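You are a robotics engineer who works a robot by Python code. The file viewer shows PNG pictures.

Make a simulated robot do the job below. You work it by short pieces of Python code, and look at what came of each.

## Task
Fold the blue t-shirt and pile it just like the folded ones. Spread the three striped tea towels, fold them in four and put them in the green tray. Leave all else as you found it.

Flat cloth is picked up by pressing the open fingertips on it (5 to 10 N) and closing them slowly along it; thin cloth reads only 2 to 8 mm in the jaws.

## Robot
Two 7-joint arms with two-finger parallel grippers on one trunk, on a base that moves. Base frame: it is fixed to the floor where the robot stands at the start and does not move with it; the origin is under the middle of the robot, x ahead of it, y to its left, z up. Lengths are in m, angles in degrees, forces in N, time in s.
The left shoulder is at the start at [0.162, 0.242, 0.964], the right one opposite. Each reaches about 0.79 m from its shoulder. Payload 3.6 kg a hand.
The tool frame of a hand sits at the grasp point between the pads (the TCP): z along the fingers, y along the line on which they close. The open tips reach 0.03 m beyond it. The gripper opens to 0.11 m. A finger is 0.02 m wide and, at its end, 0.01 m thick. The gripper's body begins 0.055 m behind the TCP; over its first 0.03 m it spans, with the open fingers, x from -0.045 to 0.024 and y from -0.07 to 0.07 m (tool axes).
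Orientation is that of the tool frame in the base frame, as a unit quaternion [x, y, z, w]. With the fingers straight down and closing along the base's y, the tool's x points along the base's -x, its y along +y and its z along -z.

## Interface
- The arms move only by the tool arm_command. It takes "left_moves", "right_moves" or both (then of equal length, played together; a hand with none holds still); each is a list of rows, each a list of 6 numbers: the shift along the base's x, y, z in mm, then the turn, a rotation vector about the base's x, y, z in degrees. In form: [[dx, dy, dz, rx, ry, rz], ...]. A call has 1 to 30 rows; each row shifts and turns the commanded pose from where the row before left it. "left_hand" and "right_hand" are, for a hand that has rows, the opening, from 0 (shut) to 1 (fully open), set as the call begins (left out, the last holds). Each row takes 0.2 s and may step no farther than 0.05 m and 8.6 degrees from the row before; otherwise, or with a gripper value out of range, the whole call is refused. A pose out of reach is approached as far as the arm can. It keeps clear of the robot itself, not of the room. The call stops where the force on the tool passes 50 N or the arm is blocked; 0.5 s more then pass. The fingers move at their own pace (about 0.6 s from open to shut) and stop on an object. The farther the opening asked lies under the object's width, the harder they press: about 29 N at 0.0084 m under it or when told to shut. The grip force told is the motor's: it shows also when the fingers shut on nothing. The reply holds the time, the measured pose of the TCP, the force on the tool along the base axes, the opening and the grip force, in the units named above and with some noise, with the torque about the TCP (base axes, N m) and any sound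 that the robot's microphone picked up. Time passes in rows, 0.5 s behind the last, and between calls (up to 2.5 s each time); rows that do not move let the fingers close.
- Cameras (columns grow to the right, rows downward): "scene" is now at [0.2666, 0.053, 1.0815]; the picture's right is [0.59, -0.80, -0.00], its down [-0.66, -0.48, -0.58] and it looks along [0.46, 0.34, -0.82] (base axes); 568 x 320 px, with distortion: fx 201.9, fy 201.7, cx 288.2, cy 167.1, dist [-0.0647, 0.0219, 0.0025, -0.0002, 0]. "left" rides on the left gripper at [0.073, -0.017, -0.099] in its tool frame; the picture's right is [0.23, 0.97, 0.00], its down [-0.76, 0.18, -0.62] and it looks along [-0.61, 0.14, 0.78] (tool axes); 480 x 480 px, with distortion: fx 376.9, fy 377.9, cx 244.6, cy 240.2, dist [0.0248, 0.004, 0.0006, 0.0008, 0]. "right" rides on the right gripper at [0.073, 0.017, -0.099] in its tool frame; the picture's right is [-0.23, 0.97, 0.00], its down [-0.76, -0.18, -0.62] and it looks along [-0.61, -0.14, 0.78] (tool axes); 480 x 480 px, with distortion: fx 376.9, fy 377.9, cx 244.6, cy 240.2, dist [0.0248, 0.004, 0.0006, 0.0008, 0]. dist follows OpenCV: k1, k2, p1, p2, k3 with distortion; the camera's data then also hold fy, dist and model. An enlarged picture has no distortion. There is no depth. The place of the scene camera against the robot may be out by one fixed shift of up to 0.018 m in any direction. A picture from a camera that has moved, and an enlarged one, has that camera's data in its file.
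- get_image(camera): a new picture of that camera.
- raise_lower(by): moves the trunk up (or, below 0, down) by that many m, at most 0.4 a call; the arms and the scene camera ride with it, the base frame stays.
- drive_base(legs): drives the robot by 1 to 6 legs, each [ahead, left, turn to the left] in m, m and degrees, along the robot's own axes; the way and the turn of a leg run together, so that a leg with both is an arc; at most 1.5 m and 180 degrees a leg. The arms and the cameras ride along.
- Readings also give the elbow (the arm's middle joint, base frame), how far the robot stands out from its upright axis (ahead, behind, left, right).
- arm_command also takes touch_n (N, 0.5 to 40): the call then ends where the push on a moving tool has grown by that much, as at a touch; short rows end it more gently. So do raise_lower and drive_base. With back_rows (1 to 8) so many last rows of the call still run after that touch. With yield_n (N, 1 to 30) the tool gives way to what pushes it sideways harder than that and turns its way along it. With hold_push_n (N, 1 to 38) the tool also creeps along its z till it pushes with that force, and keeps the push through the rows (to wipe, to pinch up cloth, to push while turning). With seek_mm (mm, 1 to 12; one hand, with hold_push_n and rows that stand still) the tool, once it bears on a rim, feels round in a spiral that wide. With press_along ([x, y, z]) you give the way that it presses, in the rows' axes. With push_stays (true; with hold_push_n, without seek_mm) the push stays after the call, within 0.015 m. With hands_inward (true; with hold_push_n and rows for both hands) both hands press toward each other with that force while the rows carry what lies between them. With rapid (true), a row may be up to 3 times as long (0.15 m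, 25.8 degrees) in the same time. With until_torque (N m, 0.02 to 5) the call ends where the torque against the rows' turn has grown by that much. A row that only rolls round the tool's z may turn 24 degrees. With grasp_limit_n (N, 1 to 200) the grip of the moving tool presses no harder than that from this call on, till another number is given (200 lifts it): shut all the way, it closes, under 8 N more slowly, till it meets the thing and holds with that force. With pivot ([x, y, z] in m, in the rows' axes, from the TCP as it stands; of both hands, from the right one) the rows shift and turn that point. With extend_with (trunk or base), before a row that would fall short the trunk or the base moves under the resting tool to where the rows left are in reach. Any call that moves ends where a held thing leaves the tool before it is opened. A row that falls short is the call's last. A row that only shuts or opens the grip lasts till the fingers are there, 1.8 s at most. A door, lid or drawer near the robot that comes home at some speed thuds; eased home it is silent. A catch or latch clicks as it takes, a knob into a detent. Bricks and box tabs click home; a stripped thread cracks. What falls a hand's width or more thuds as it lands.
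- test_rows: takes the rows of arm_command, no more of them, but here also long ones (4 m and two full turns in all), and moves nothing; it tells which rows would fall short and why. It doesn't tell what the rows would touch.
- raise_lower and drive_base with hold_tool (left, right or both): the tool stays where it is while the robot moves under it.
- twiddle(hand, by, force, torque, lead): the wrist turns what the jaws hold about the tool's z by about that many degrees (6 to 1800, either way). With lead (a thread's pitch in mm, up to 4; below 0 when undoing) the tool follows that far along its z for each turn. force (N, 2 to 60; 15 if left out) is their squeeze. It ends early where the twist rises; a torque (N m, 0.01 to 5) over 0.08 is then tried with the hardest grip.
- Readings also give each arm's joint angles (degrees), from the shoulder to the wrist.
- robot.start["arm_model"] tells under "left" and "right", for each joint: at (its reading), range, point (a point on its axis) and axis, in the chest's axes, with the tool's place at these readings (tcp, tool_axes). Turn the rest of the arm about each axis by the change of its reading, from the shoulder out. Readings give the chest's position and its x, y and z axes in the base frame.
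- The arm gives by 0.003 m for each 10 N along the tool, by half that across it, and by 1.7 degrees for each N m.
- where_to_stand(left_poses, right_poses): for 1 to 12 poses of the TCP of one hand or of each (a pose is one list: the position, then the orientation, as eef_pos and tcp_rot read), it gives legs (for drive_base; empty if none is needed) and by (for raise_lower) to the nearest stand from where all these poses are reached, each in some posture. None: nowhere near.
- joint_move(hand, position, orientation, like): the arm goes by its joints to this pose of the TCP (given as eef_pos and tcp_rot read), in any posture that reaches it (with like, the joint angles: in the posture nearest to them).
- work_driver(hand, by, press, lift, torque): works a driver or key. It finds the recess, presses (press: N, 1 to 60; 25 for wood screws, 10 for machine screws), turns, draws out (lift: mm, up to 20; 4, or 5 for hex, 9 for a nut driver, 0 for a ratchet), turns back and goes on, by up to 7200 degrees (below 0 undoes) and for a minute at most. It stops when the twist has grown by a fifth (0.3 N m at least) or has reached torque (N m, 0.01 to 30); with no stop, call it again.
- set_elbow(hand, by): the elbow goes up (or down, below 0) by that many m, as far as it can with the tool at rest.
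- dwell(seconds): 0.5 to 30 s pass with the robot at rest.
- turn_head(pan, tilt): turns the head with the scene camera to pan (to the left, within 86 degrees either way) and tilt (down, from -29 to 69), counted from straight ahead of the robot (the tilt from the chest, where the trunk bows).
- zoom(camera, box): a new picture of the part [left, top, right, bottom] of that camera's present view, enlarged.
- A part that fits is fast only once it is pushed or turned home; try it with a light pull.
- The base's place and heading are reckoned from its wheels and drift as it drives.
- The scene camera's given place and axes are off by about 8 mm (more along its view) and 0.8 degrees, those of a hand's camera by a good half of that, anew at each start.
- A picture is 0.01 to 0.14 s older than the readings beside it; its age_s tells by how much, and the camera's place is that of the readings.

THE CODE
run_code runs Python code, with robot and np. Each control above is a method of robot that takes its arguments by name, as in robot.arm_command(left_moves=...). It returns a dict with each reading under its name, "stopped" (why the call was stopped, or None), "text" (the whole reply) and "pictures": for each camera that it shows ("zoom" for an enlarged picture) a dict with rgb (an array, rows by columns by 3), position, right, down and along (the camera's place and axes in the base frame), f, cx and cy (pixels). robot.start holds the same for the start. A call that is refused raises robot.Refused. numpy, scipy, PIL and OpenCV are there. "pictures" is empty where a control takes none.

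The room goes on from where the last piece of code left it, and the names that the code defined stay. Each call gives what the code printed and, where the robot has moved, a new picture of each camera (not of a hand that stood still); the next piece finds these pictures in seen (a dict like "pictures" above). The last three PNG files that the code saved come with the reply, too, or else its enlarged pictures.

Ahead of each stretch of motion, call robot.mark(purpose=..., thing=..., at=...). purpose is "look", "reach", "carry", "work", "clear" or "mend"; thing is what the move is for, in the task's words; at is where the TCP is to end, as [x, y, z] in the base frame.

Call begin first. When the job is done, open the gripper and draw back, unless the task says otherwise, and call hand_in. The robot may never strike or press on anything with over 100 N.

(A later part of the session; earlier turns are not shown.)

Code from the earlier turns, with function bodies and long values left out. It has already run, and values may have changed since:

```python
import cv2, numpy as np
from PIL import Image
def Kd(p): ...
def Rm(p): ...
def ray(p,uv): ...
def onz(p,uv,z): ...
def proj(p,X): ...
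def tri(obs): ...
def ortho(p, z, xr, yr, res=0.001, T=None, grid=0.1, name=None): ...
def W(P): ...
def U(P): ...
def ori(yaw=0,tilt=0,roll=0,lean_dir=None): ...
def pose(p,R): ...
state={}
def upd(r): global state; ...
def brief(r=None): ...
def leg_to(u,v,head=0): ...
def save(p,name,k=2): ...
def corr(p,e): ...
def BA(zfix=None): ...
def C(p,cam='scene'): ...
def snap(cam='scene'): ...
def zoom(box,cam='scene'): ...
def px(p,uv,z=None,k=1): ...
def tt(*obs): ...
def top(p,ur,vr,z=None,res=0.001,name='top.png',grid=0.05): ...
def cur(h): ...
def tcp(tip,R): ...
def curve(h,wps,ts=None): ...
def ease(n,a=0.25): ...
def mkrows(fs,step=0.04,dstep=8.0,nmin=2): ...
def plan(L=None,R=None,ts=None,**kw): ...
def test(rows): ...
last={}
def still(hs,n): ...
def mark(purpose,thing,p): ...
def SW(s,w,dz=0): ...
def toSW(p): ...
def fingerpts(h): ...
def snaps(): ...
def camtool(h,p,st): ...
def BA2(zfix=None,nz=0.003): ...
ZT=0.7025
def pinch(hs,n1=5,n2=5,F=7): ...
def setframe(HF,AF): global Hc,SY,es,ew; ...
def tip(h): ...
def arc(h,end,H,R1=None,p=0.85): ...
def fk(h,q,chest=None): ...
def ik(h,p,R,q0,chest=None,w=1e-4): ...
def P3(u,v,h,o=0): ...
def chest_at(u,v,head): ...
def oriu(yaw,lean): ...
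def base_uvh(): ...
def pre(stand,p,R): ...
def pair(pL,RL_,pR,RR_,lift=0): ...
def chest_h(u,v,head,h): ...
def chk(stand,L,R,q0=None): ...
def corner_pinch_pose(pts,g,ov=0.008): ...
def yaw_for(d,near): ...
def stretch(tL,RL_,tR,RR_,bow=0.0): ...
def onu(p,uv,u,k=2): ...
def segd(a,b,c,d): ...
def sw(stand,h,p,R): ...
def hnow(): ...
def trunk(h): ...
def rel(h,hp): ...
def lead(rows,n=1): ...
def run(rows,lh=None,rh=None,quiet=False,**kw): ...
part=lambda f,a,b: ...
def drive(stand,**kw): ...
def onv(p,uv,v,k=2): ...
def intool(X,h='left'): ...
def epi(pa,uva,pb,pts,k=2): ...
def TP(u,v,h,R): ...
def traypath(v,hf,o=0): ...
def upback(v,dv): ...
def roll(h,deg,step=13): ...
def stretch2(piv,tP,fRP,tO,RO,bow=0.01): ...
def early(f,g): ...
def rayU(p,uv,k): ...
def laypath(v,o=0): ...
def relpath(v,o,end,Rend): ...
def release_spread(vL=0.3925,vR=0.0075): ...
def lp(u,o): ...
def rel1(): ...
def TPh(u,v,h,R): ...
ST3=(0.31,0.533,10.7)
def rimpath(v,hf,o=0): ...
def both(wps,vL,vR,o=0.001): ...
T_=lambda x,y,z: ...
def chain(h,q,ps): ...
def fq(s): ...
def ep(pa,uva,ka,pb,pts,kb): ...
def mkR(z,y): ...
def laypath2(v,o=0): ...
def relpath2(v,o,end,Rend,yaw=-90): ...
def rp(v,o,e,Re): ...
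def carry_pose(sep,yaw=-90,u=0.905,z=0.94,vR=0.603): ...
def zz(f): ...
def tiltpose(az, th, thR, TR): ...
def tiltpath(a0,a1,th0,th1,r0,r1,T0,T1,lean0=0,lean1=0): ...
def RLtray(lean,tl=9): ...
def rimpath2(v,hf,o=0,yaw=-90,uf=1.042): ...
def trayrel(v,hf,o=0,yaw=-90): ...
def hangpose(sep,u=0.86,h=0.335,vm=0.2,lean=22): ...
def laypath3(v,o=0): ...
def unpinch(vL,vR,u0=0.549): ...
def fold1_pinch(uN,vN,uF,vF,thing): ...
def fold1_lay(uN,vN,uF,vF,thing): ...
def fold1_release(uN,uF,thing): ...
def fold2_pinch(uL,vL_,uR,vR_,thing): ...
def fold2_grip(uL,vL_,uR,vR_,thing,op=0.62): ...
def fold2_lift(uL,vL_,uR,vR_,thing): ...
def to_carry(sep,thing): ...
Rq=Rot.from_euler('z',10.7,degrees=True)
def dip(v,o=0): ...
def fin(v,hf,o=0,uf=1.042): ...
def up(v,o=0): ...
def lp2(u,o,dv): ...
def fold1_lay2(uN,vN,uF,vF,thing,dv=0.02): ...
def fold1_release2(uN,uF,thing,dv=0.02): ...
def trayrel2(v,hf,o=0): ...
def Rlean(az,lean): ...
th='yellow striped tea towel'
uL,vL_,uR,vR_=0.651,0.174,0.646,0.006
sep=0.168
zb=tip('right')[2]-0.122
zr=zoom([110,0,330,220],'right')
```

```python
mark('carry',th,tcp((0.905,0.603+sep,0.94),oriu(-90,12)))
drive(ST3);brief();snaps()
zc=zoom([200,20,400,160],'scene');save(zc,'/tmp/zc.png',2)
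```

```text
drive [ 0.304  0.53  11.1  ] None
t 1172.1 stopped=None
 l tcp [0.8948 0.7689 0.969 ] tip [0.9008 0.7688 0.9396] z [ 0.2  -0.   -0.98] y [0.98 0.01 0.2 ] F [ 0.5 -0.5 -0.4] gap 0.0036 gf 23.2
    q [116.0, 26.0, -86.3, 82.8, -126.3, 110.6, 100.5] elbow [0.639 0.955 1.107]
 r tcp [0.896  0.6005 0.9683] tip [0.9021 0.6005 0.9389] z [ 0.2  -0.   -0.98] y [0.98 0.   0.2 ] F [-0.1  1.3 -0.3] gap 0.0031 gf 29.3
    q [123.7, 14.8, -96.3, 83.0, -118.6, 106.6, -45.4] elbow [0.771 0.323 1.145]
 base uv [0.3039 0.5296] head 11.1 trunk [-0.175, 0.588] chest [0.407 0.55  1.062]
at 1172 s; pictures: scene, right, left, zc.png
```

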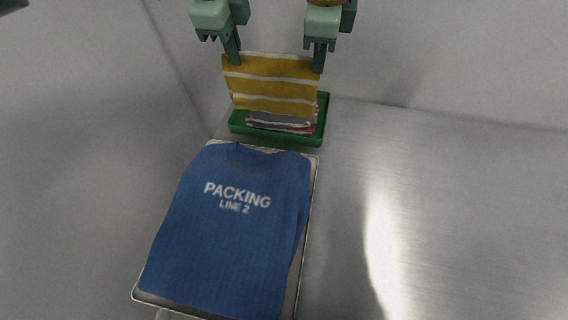

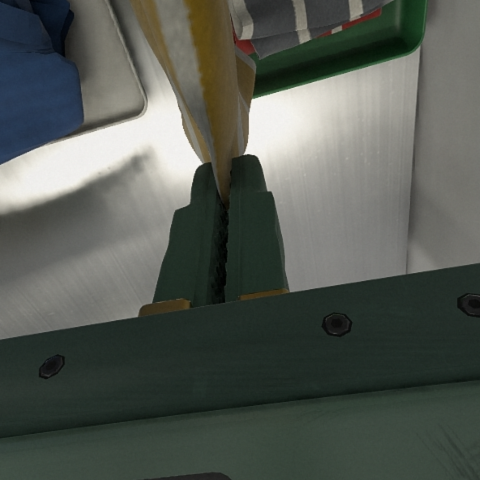

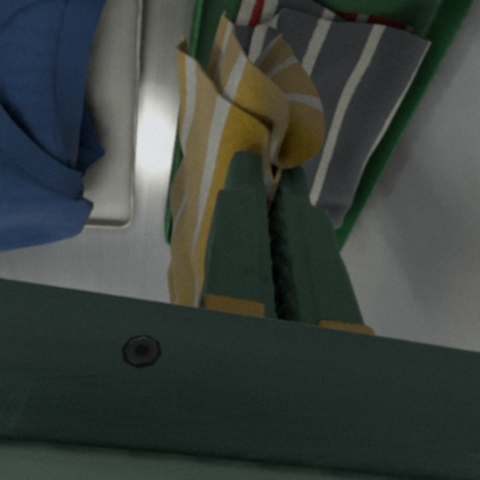

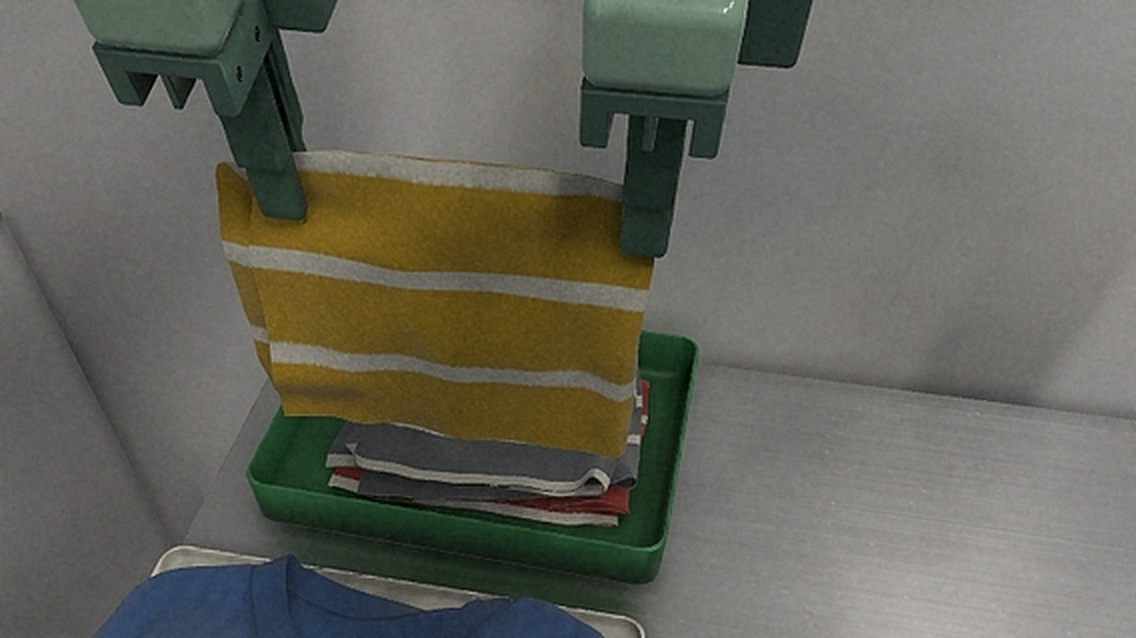

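```python
vRt=0.602;vLt=vRt+sep
def dipA(v,o=0): return [TP(0.866,v,0.195+o,oriu(-90,8)),TP(0.852,v,0.158+o,oriu(-90,5)),TP(0.857,v,0.139+o,oriu(-90,5))]
rows=plan(L=dipA(vLt,0.001),R=dipA(vRt),step=0.022)
t=test(rows)
if 'short' not in t:
    mark('carry',th,tcp((1.048,vLt,ZT+0.05),oriu(-90,30)))
    run(rows);snaps()
    za=zoom([130,0,400,270],'left');save(za,'/tmp/za.png',1.5)
    zr=zoom([110,0,330,220],'right');save(zr,'/tmp/zr.png',1.5)
    zc=zoom([200,60,360,180],'scene');save(zc,'/tmp/zc.png',2)
```

```text
7 rows: every row is in reach
t 1175.3 stopped=None
 l tcp [0.8539 0.7697 0.8722] tip [0.8566 0.7697 0.8423] z [ 0.09 -0.   -1.  ] y [1.   0.   0.09] F [ 0.2 -0.3 -0.3] gap 0.0036 gf 24.0
    q [106.1, 29.9, -88.5, 91.9, -128.2, 106.8, 106.8] elbow [0.631 0.974 1.055]
 r tcp [0.8542 0.6019 0.8709] tip [0.8569 0.6019 0.841 ] z [ 0.09  0.   -1.  ] y [1.   0.   0.09] F [-0.3  1.2 -0.5] gap 0.0031 gf 29.0
    q [112.9, 16.0, -97.7, 90.6, -120.0, 100.8, -35.6] elbow [0.782 0.318 1.087]
 base uv [0.3038 0.5293] head 11.1 trunk [-0.175, 0.588] chest [0.406 0.55  1.062]
at 1176 s; pictures: scene, right, left, za.png, zr.png, zc.png
```

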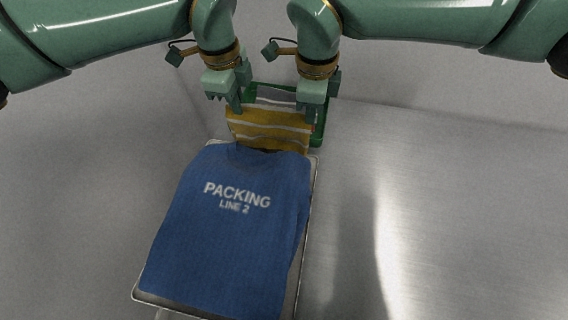

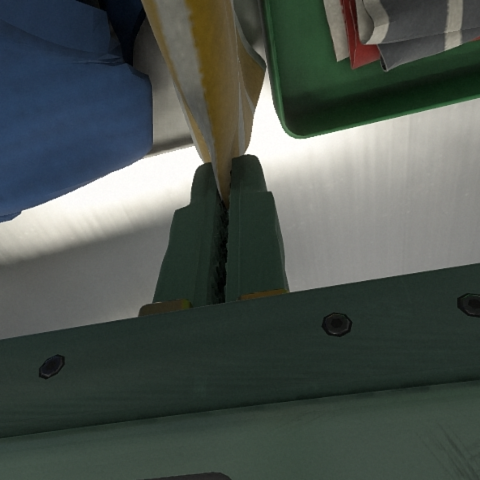

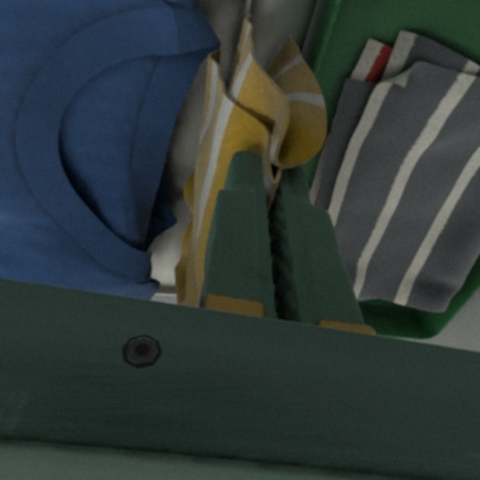

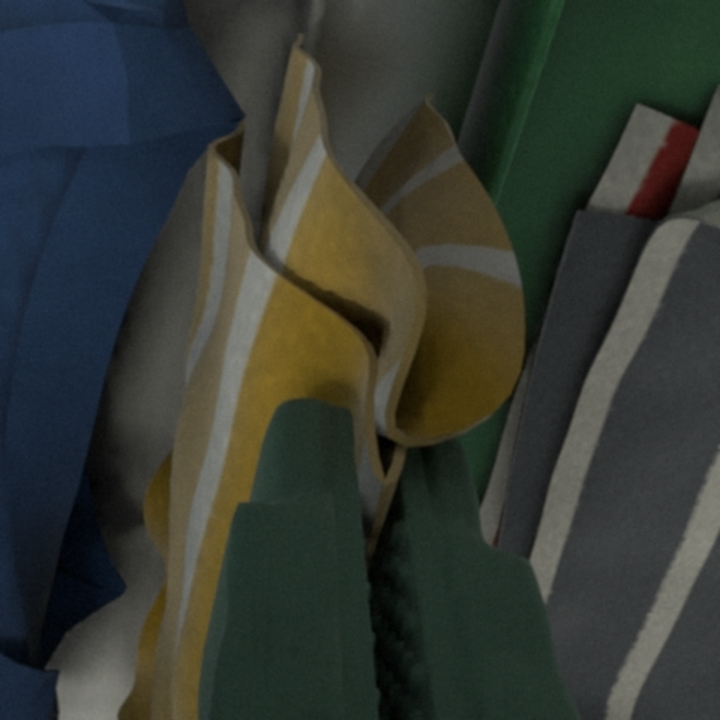

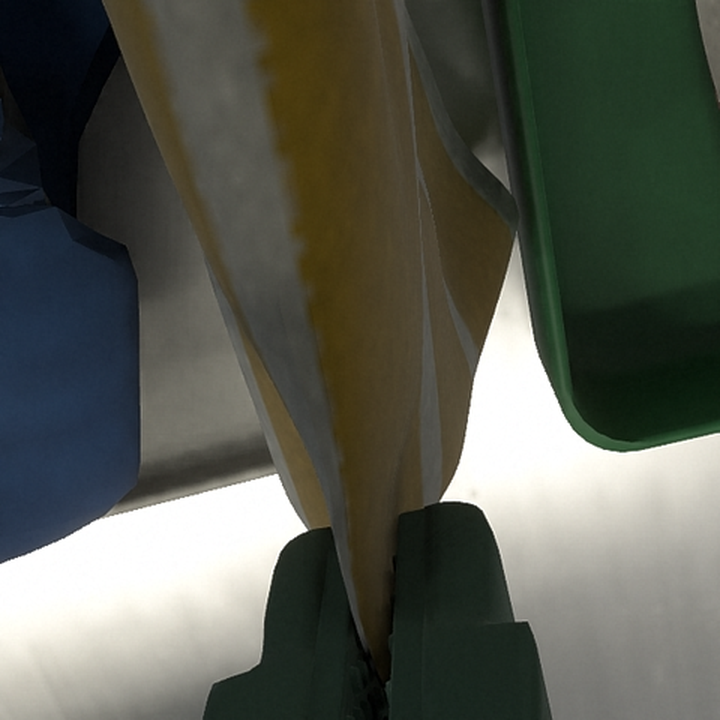

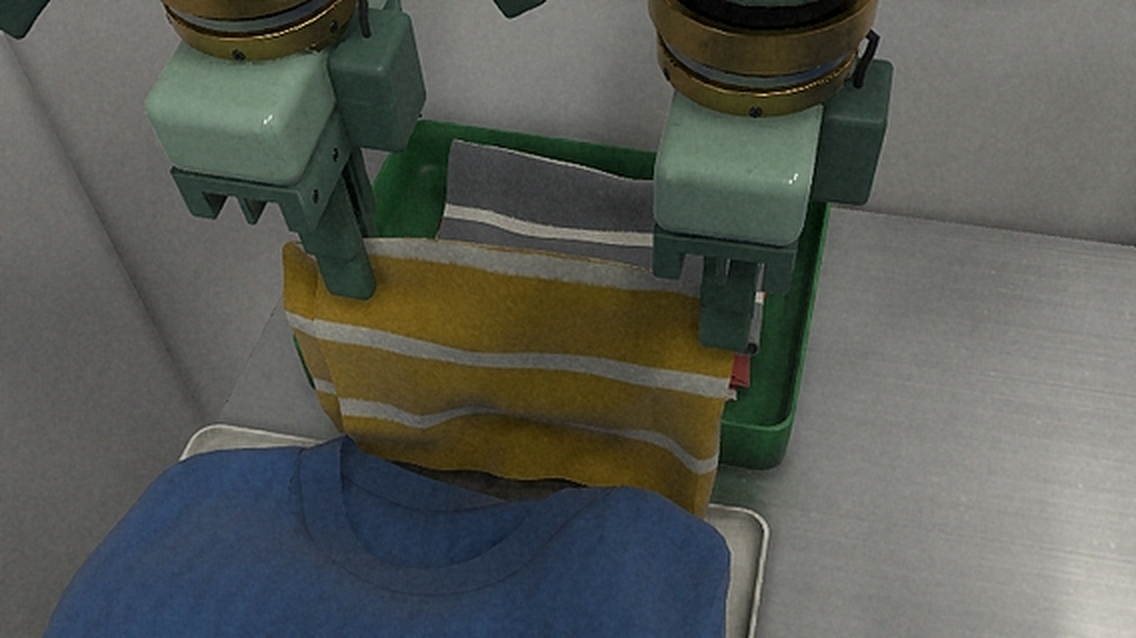

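```python
hf=0.033
def layT(v,o=0): return [TP(0.882,v,0.131+o,oriu(-90,8)),TP(0.93,v,0.112+o,oriu(-90,16))]+fin(v,hf,o,1.047)
rows=plan(L=layT(vLt,0.001),R=layT(vRt),step=0.02)
t=test(rows)
if 'short' not in t:
    mark('carry',th,layT(vLt,0.001)[-1][0])
    run(rows);snaps()
    za=zoom([40,0,400,330],'left');save(za,'/tmp/za.png',1.5)
    zc=zoom([210,70,350,165],'scene');save(zc,'/tmp/zc.png',2)
```

```text
13 rows: every row is in reach
t 1179.0 stopped=None
 l tcp [1.0321 0.7702 0.78  ] tip [1.0472 0.7702 0.754 ] z [ 0.5  -0.   -0.87] y [0.87 0.   0.5 ] F [ 0.1  0.5 -0.2] gap 0.0036 gf 23.7
    q [91.4, 10.3, -81.7, 49.2, -139.2, 68.5, 103.8] elbow [0.669 0.876 0.98 ]
 r tcp [1.0316 0.6024 0.7805] tip [1.0464 0.6024 0.7544] z [ 0.49  0.   -0.87] y [0.87 0.   0.49] F [-0.4  0.9 -0.1] gap 0.0031 gf 28.8
    q [100.8, 6.2, -103.7, 56.1, -136.4, 74.1, -38.7] elbow [0.778 0.372 1.019]
 base uv [0.3038 0.5293] head 11.1 trunk [-0.175, 0.588] chest [0.407 0.55  1.062]
at 1179 s; pictures: scene, right, left, za.png, zc.png
```

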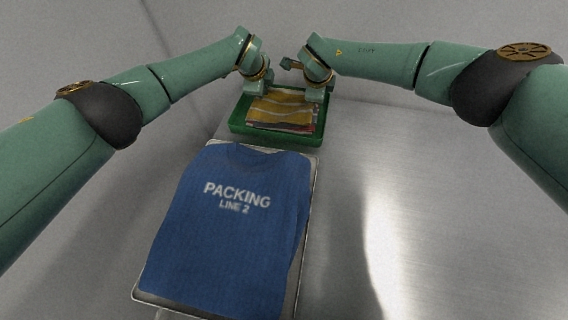

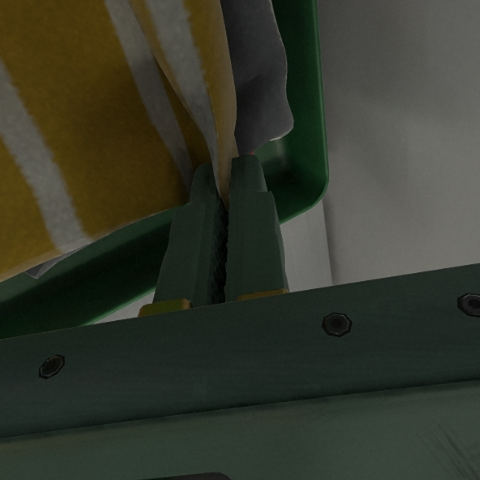

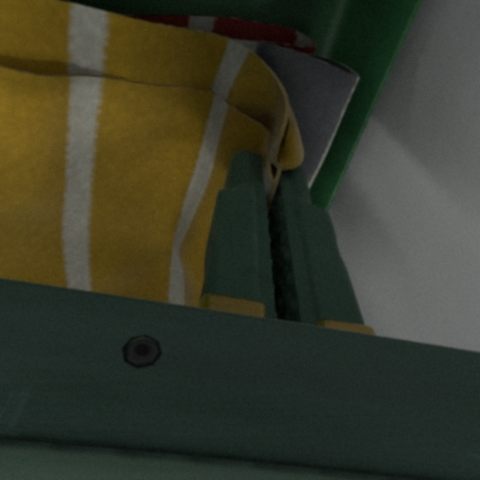

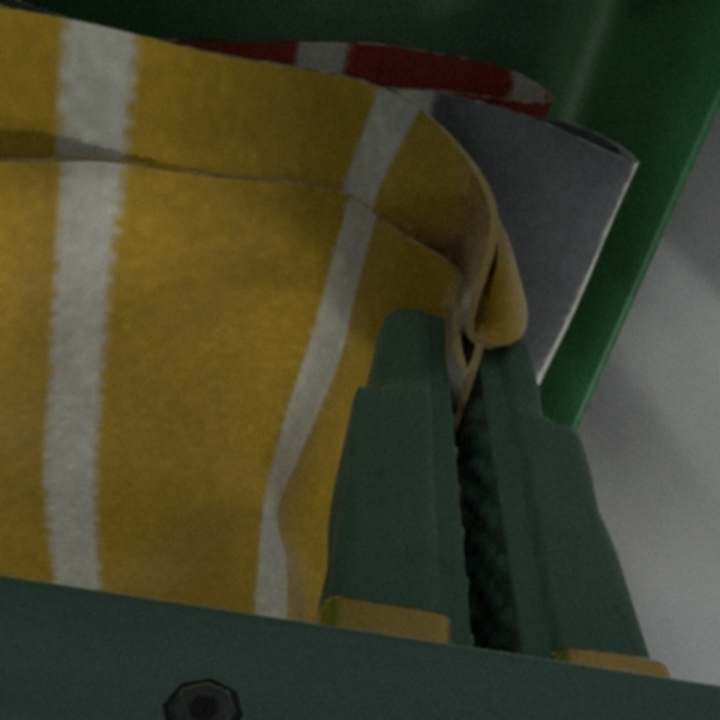

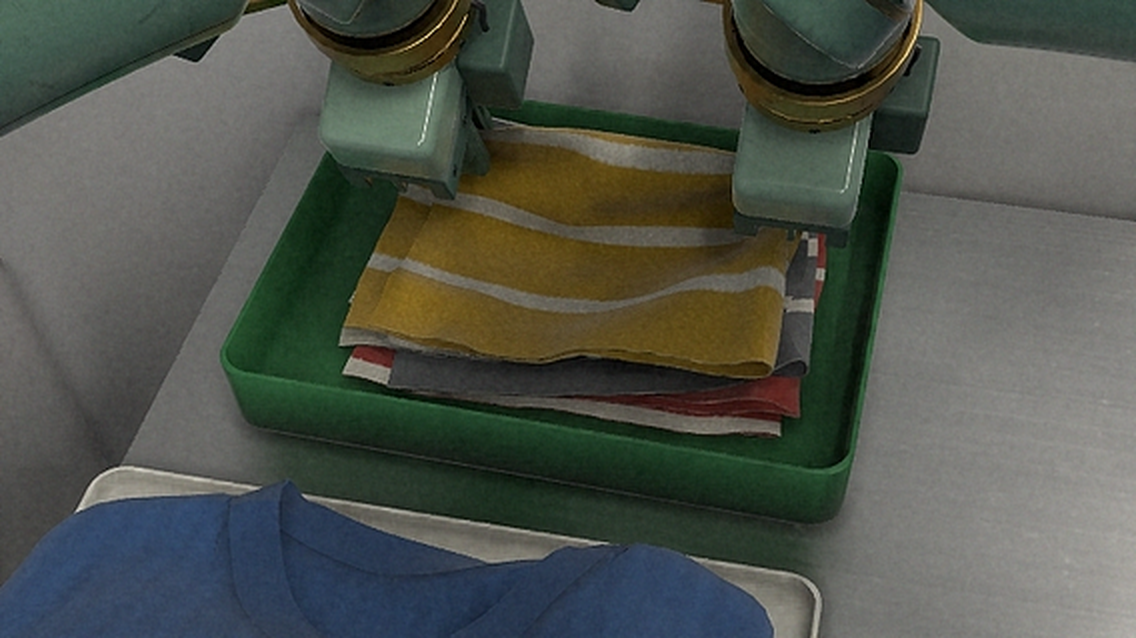

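```python
z1=zoom([240,105,290,135],'scene');save(z1,'/tmp/z1.png',2)
z3=zoom([285,105,335,135],'scene');save(z3,'/tmp/z3.png',2)
zr=zoom([0,130,240,330],'right');
import PIL.ImageEnhance as IE
im=Image.fromarray(zr['rgb']);im=IE.Brightness(im).enhance(2.0).resize((im.width*3//2,im.height*3//2));im.save('/tmp/zr.png')
```

```text
at 1179 s; pictures: z1.png, z3.png, zr.png
```

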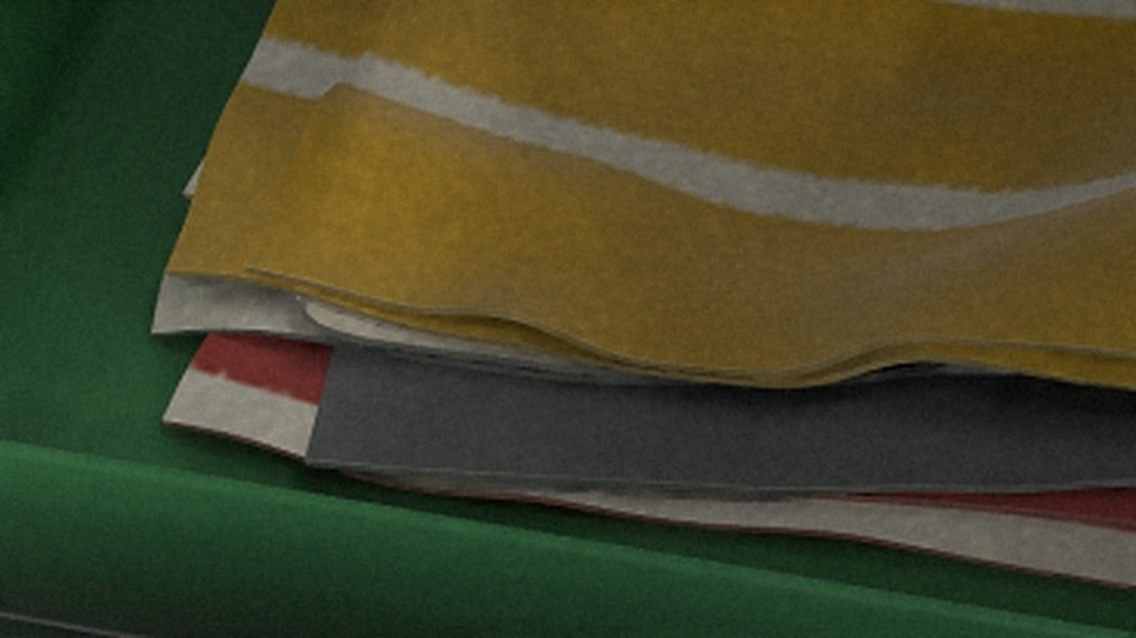

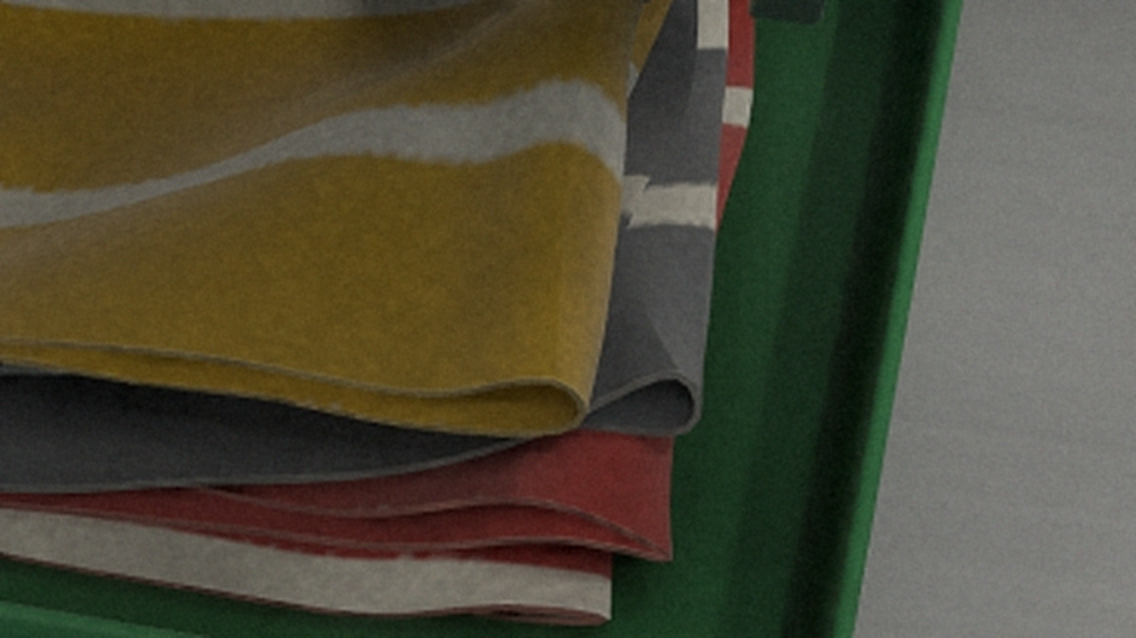

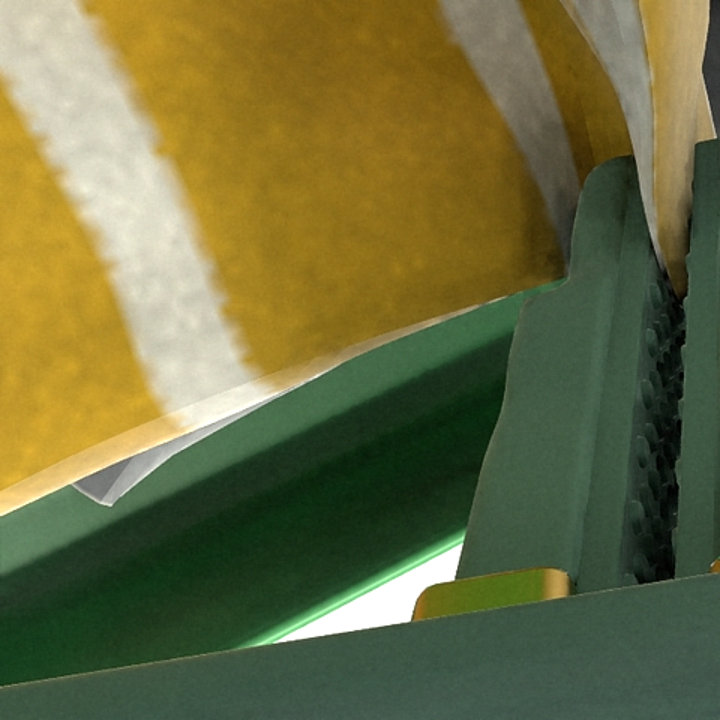

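```python
for n_,p,uv,hs in (('L near inner',z1,(168,272),(0.02,0.028)),('L near outer',z1,(247,267),(0.022,0.03)),('L white peek',z1,(185,193),(0.018,0.026)),('L grey hem',z1,(155,330),(0.012,0.02)),
   ('R near crease',z3,(587,410),(0.03,0.04)),('R white patch near',z3,(632,222),(0.022,0.03)),('R white patch far',z3,(645,178),(0.022,0.03)),('R under stripe',z3,(635,75),(0.03,0.04)),('R top stripe',z3,(622,150),(0.04,0.05)),('R grey crease',z3,(697,410),(0.02,0.028))):
    print(n_,[px(p,uv,ZT+h,2).round(3)[:2] for h in hs])
z4=zoom([300,108,320,122],'scene')
im=Image.fromarray(z4['rgb']);im=IE.Brightness(im).enhance(1.8).resize((im.width*2,im.height*2));im.save('/tmp/z4.png')
za=zoom([0,0,200,200],'left');im=Image.fromarray(za['rgb']);im=IE.Brightness(im).enhance(2.0).resize((im.width*3//2,im.height*3//2));im.save('/tmp/za.png')
```

```text
L near inner [array([0.95 , 0.803]), array([0.942, 0.799])]
L near outer [array([0.951, 0.791]), array([0.943, 0.787])]
L white peek [array([0.968, 0.807]), array([0.96 , 0.803])]
L grey hem [array([0.945, 0.805]), array([0.938, 0.801])]
R near crease [array([0.952, 0.601]), array([0.942, 0.6  ])]
R white patch near [array([0.999, 0.6  ]), array([0.99 , 0.599])]
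R white patch far [array([1.008, 0.599]), array([1.   , 0.599])]
R under stripe [array([1.021, 0.603]), array([1.01 , 0.603])]
R top stripe [array([0.994, 0.602]), array([0.983, 0.602])]
R grey crease [array([0.965, 0.585]), array([0.957, 0.585])]
at 1179 s; pictures: z4.png, za.png
```

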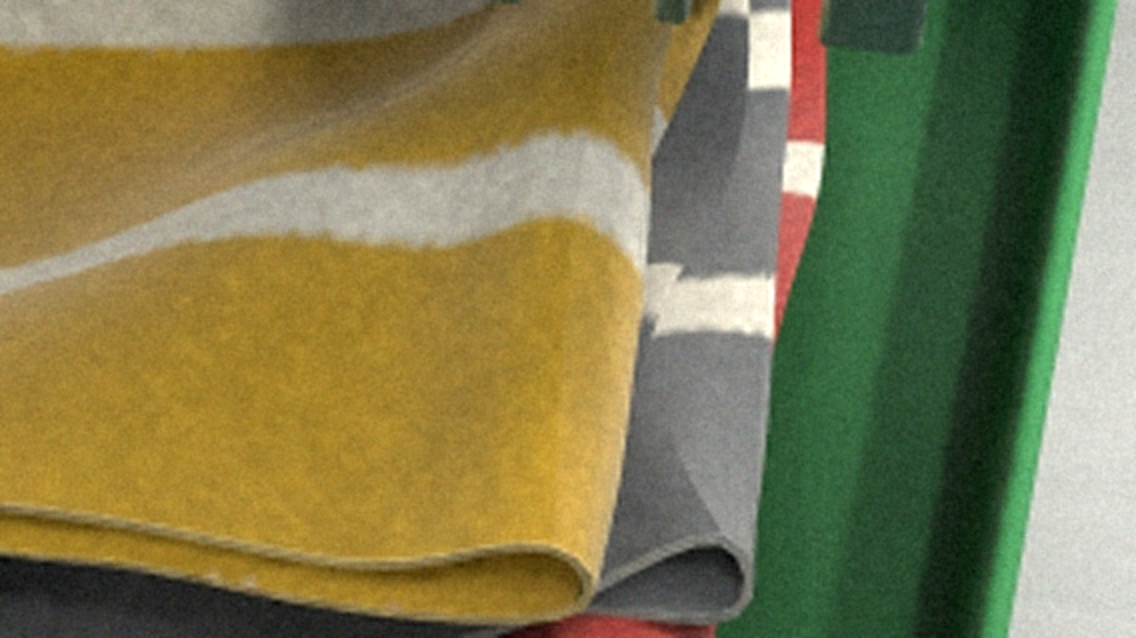

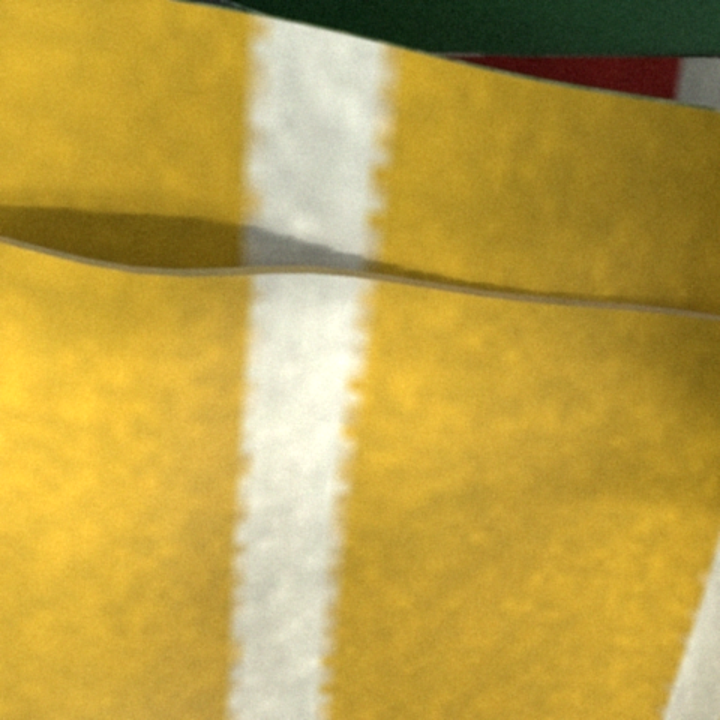

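```python
Lw=trayrel2(vLt,hf,0.001)+[TP(0.97,0.83,0.19,oriu(-90,20))]
Rw=trayrel2(vRt,hf)+[TP(0.97,0.52,0.19,oriu(-90,20))]
rows=lead(plan(L=Lw,R=Rw,ts=[0.17,0.33,0.55,1],nmin=11),2)
t=test(rows)
if 'short' not in t:
    mark('clear',th,Lw[-1][0])
    run(rows,lh=0.22,rh=0.22);snaps()
    zc=zoom([220,70,340,155],'scene');save(zc,'/tmp/zc.png',2)
```

```text
15 rows: every row is in reach
t 1183.0 stopped=None
 l tcp [0.9597 0.8309 0.9211] tip [0.97   0.831  0.8929] z [ 0.34  0.   -0.94] y [0.94 0.   0.34] F [ 0.7  0.1 -0.4] gap 0.0247 gf 0.0
    q [107.9, 27.7, -84.0, 72.3, -131.0, 95.8, 94.9] elbow [0.639 0.964 1.066]
 r tcp [0.9605 0.52   0.9198] tip [0.971  0.5199 0.8917] z [ 0.35 -0.   -0.94] y [0.94 0.   0.35] F [-0.2  0.7 -0.2] gap 0.0242 gf 0.1
    q [119.2, 27.1, -100.6, 88.7, -127.0, 95.2, -44.9] elbow [0.774 0.257 1.115]
 base uv [0.3038 0.5293] head 11.1 trunk [-0.175, 0.588] chest [0.407 0.55  1.061]
at 1183 s; pictures: scene, right, left, zc.png
```

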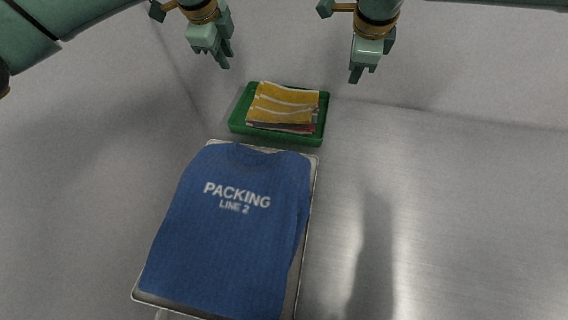

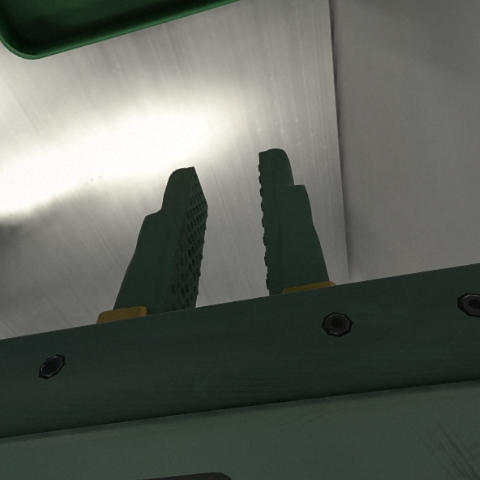

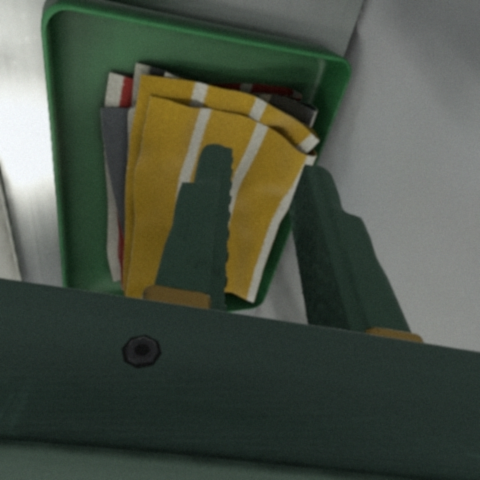

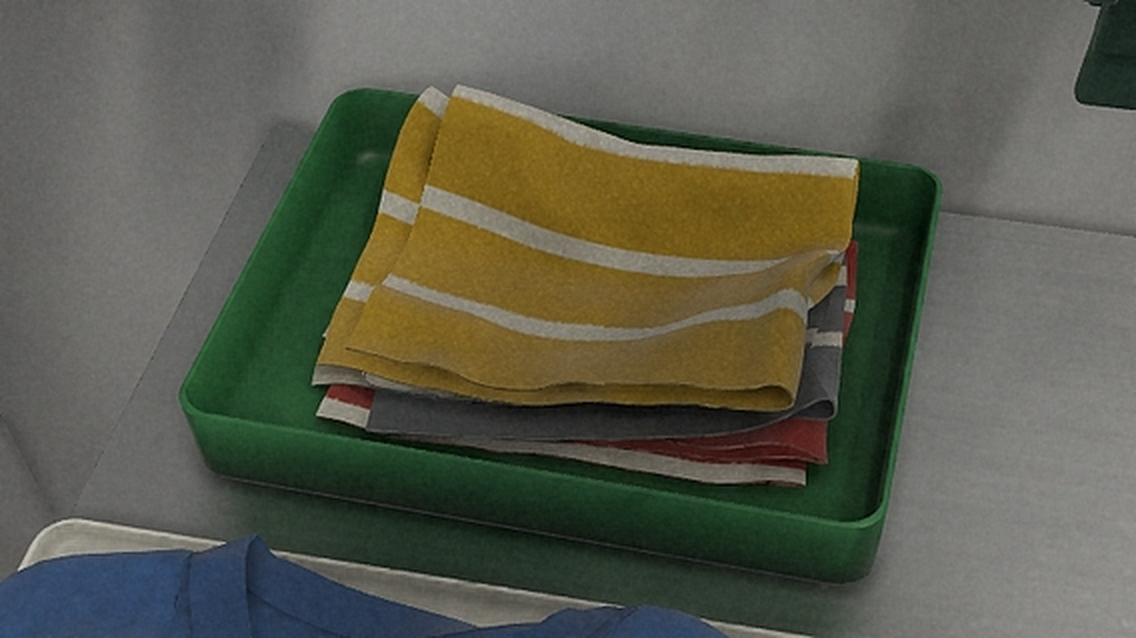

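```python
za=zoom([70,30,370,330],'left');save(za,'/tmp/za.png',2);print(za['rgb'].shape)
zc=zoom([220,70,340,155],'scene');save(zc,'/tmp/zc.png',2)
```

```text
(480, 480, 3)
at 1183 s; pictures: za.png, zc.png
```

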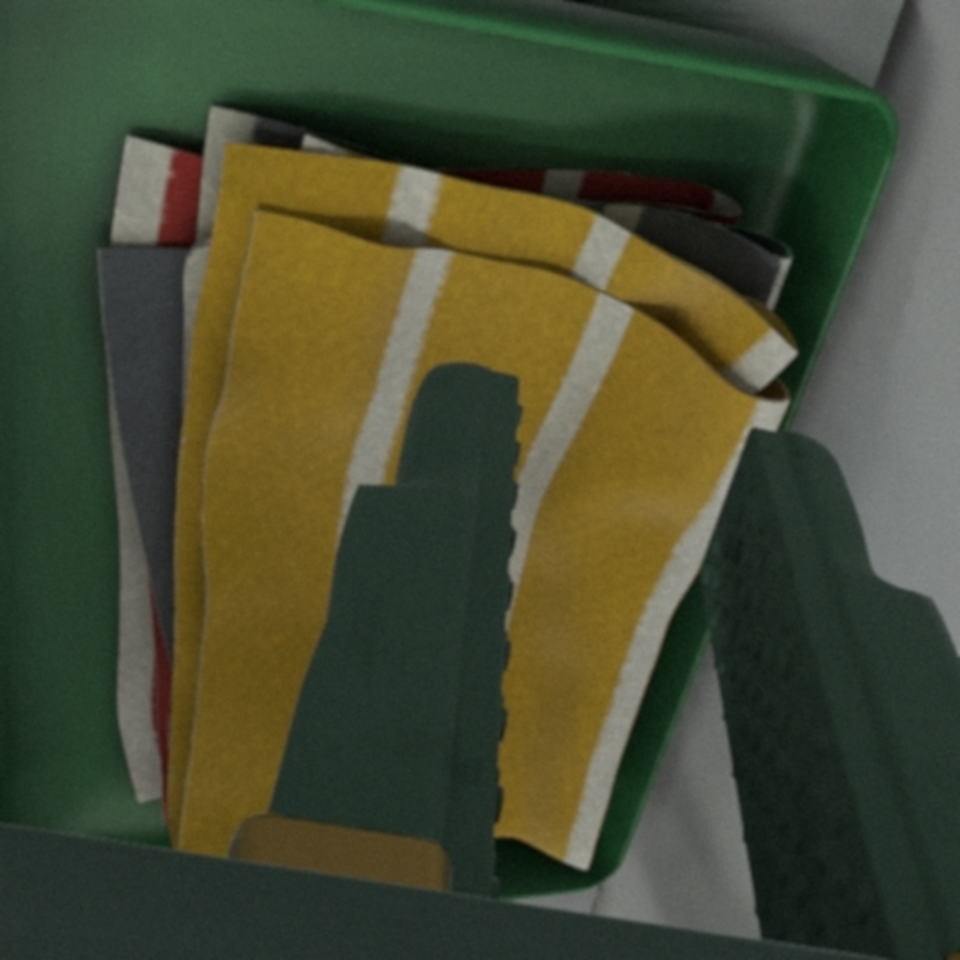

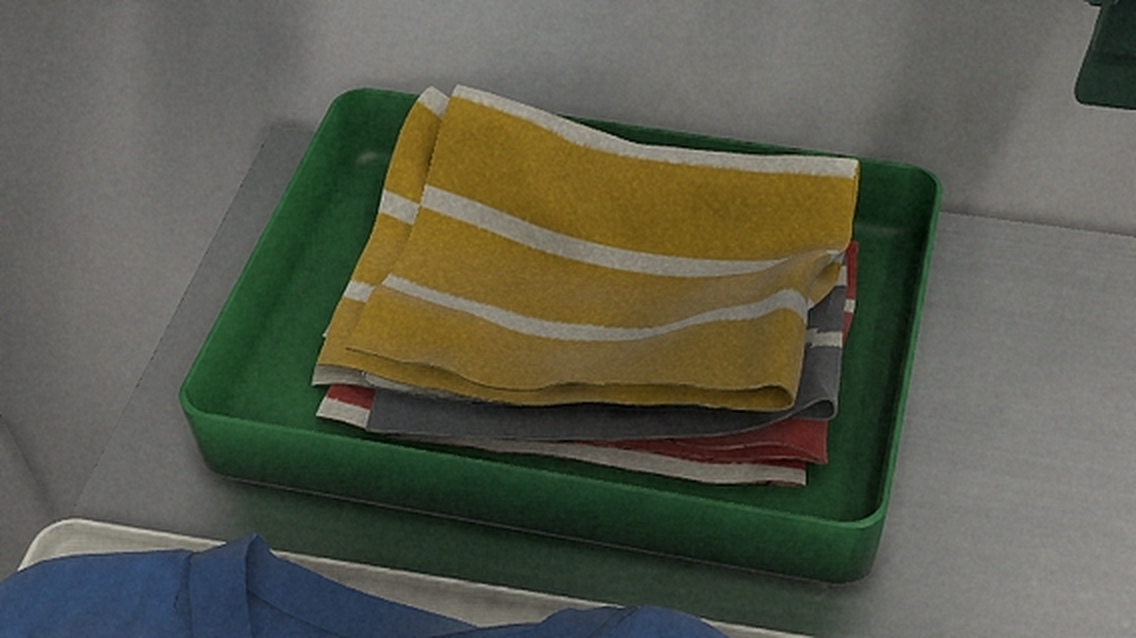

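```python
for n_,a,b in (('far-left outer',(788,400),(457,86)),('far-left inner',(797,353),(431,87)),('far-right',(587,869),(858,160)),('near-left outer',(256,209),(347,349)),('near-left inner',(226,144),(316,365)),('white peek',(304,134),(323,336)),('grey hem',(211,107),(313,384)),('red',(127,136),(317,414)),('stripe2 outer',(615,300),(423,198)),('stripe1 outer',(432,250),(386,281)),('tray far-left',(893,105),(338,92))):
    X,res=tt((za,a,2),(zc,b,2));print(n_,X[:2].round(3),'h %.3f'%(X[2]-ZT),np.round(res,1))
```

```text
far-left outer [1.089 0.776] h 0.059 [0. 0.]
far-left inner [1.088 0.788] h 0.057 [0. 0.]
far-right [1.082 0.595] h 0.053 [0. 0.]
near-left outer [0.962 0.795] h 0.017 [0. 0.]
near-left inner [0.955 0.808] h 0.013 [0. 0.]
white peek [0.972 0.811] h 0.012 [0. 0.]
grey hem [0.953 0.811] h 0.002 [0. 0.]
red [0.935 0.803] h 0.003 [0. 0.]
stripe2 outer [1.051 0.786] h 0.027 [0. 0.]
stripe1 outer [1.004 0.791] h 0.019 [0. 0.]
tray far-left [1.108 0.843] h 0.034 [0. 0.]
at 1183 s; pictures: none, as the robot has not moved
```

```python
vPL,vPR=0.771,0.608
for h_,v in(('left',vPL),('right',vPR)):
    chain(h_,state[h_+'_joint angles'],[TP(1.066,v,0.08,oriu(-90,33)),TP(1.079,v,0.015,oriu(-90,33)),TP(1.079,v,0.015,oriu(-90,38))])
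for ln in (33,38):
    rows=plan(L=[TP(1.066,vPL,0.08,oriu(-90,ln)),TP(1.079,vPL,0.012,oriu(-90,ln))],R=[TP(1.066,vPR,0.08,oriu(-90,ln)),TP(1.079,vPR,0.012,oriu(-90,ln))],step=0.03)
    test(rows)
```

```text
[1.05 0.77 0.81] [  94.    9.  -81.   46. -138.   67.  103.] err 0.0000 el [0.67 0.87 0.99]
[1.06 0.77 0.74] [  89.   -4.  -77.   19. -132.   54.   92.] err 0.0000 el [0.68 0.8  0.97]
[1.06 0.77 0.74] [  86.    4.  -79.   36. -141.   52.  105.] err 0.0000 el [0.67 0.84 0.95]
[1.05 0.61 0.81] [ 103.    4. -103.   53. -137.   74.  -40.] err 0.0000 el [0.78 0.38 1.03]
[1.06 0.61 0.74] [  94.   -2. -102.   36. -137.   65.  -43.] err 0.0000 el [0.76 0.41 0.98]
[1.06 0.61 0.74] [  94.    1. -104.   44. -144.   64.  -33.] err 0.0000 el [0.77 0.4  0.98]
12 rows: every row is in reach
11 rows: every row is in reach
at 1183 s; pictures: scene
```

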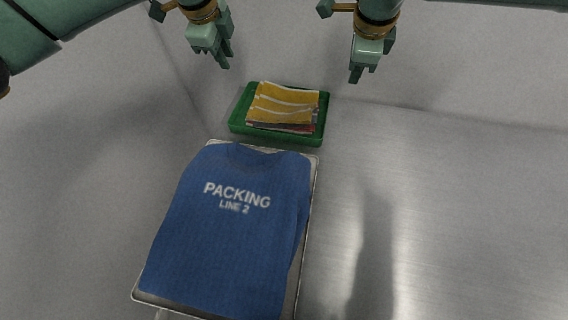

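```python
Lw=[TP(1.04,vPL+0.012,0.125,oriu(-90,30)),TP(1.068,vPL,0.074,oriu(-90,35))]
Rw=[TP(1.04,vPR-0.018,0.125,oriu(-90,30)),TP(1.066,vPR,0.073,oriu(-90,35))]
rows=plan(L=Lw,R=Rw,ts=[0.6,1],step=0.035)
t=test(rows)
if 'short' not in t:
    mark('reach',th,Lw[-1][0])
    r=run(rows,lh=0,rh=0,quiet=True)
    if not r['stopped']:
        Lw=[TP(1.079,vPL,0.012,oriu(-90,35))];Rw=[TP(1.077,vPR,0.011,oriu(-90,35))]
        rows=plan(L=Lw,R=Rw,step=0.01)
        t=test(rows)
        if 'short' not in t:
            mark('work',th,Lw[-1][0])
            run(rows,touch_n=5);snaps()
            zc=zoom([220,70,340,155],'scene');save(zc,'/tmp/zc.png',2)
```

```text
7 rows: every row is in reach
8 rows: every row is in reach
["stopped in row 8 (left hand): the force on the tool changed by as much as was asked; the commanded pose now lies on the row's line, as far along as the tool got"]
STOPPED stopped in row 8 (left hand): the force on the tool changed by as much as was asked; the commanded pose now lies on the row's line, as far along as the tool got
t 1188.2 stopped=stopped in row 8 (left hand): the force on the tool changed by as much as was asked; the commanded pose now lies on the row's line, as far along as the tool got
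 l tcp [1.0612 0.7704 0.7473] tip [1.0784 0.7702 0.7228] z [ 0.57 -0.01 -0.82] y [0.82 0.   0.57] F [ 0.9 -1.1  3.2] gap 0.0000 gf 0.0
    q [87.8, 1.6, -77.1, 30.5, -137.6, 54.7, 98.8] elbow [0.674 0.829 0.962]
 r tcp [1.0587 0.6082 0.746 ] tip [1.0758 0.6082 0.7214] z [ 0.57 -0.   -0.82] y [0.82 0.   0.57] F [-0.3  0.8  2.8] gap 0.0005 gf 0.1
    q [94.8, 0.2, -102.9, 42.1, -140.4, 65.3, -38.1] elbow [0.764 0.402 0.987]
 base uv [0.3038 0.5293] head 11.1 trunk [-0.175, 0.588] chest [0.406 0.55  1.061]
at 1188 s; pictures: scene, right, left, zc.png
```

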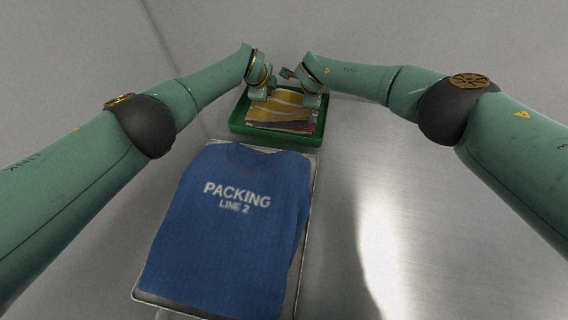

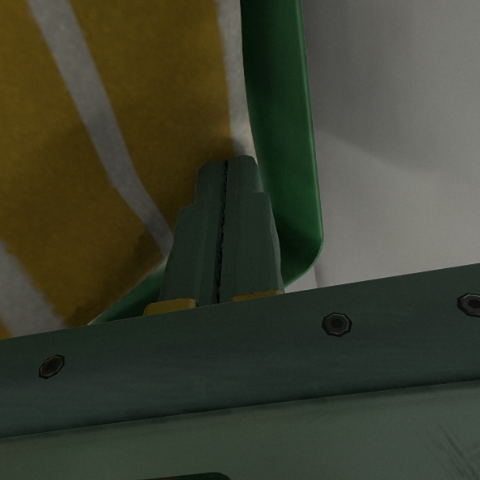

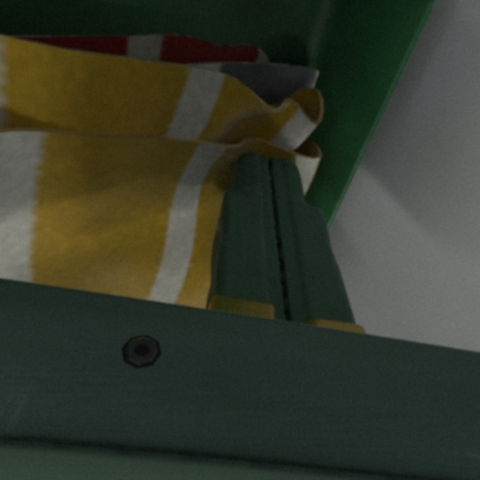

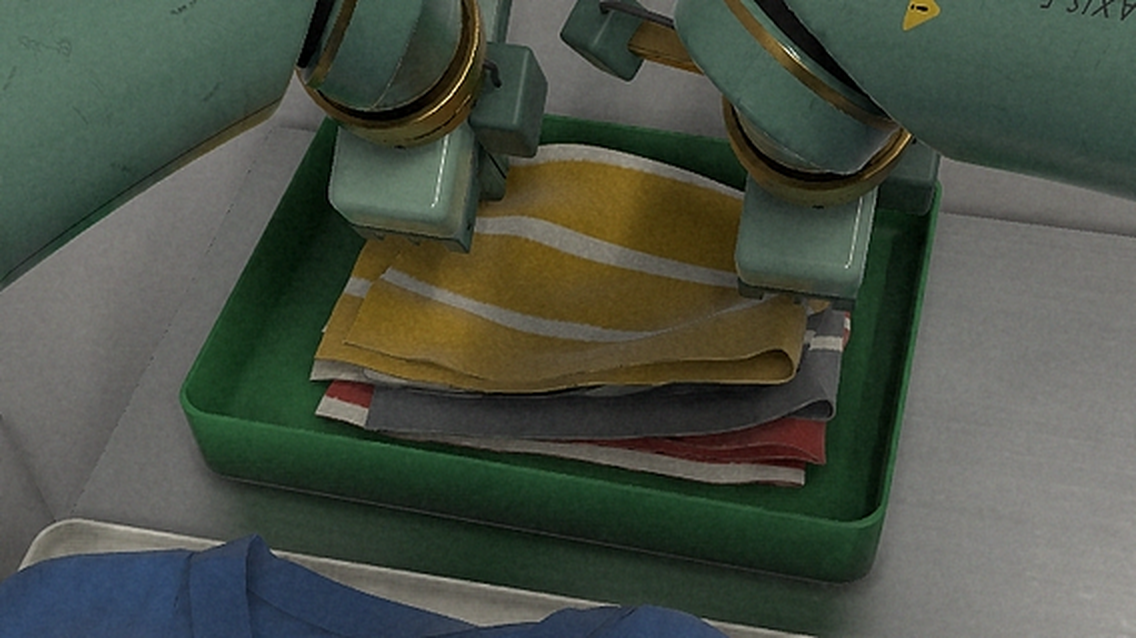

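```python
Lw=[TP(1.068,vPL,0.06,oriu(-90,35)),TP(1.0,0.82,0.17,oriu(-90,25))]
Rw=[TP(1.066,vPR,0.06,oriu(-90,35)),TP(1.0,0.56,0.17,oriu(-90,25))]
rows=plan(L=Lw,R=Rw,ts=[0.4,1],step=0.03)
t=test(rows)
if 'short' not in t:
    mark('clear',th,Lw[-1][0])
    run(rows);snaps()
    za=zoom([40,30,340,330],'left');save(za,'/tmp/za.png',2)
    zc=zoom([220,70,340,155],'scene');save(zc,'/tmp/zc.png',2)
```

```text
11 rows: every row is in reach
t 1191.6 stopped=None
 l tcp [0.9877 0.82   0.8984] tip [1.0005 0.8201 0.8713] z [ 0.43  0.   -0.9 ] y [0.9  0.   0.43] F [ 0.7  0.1 -0.3] gap 0.0003 gf 0.0
    q [103.8, 24.5, -82.2, 68.7, -134.6, 88.2, 98.0] elbow [0.647 0.949 1.046]
 r tcp [0.9884 0.5592 0.899 ] tip [1.0011 0.5591 0.8718] z [ 0.42 -0.   -0.91] y [ 0.91 -0.    0.42] F [-0.3  0.9 -0.4] gap 0.0008 gf 0.2
    q [116.2, 19.1, -102.2, 79.4, -129.9, 89.7, -42.0] elbow [0.781 0.301 1.102]
 base uv [0.3038 0.5293] head 11.1 trunk [-0.175, 0.588] chest [0.407 0.55  1.061]
at 1192 s; pictures: scene, right, left, za.png, zc.png
```

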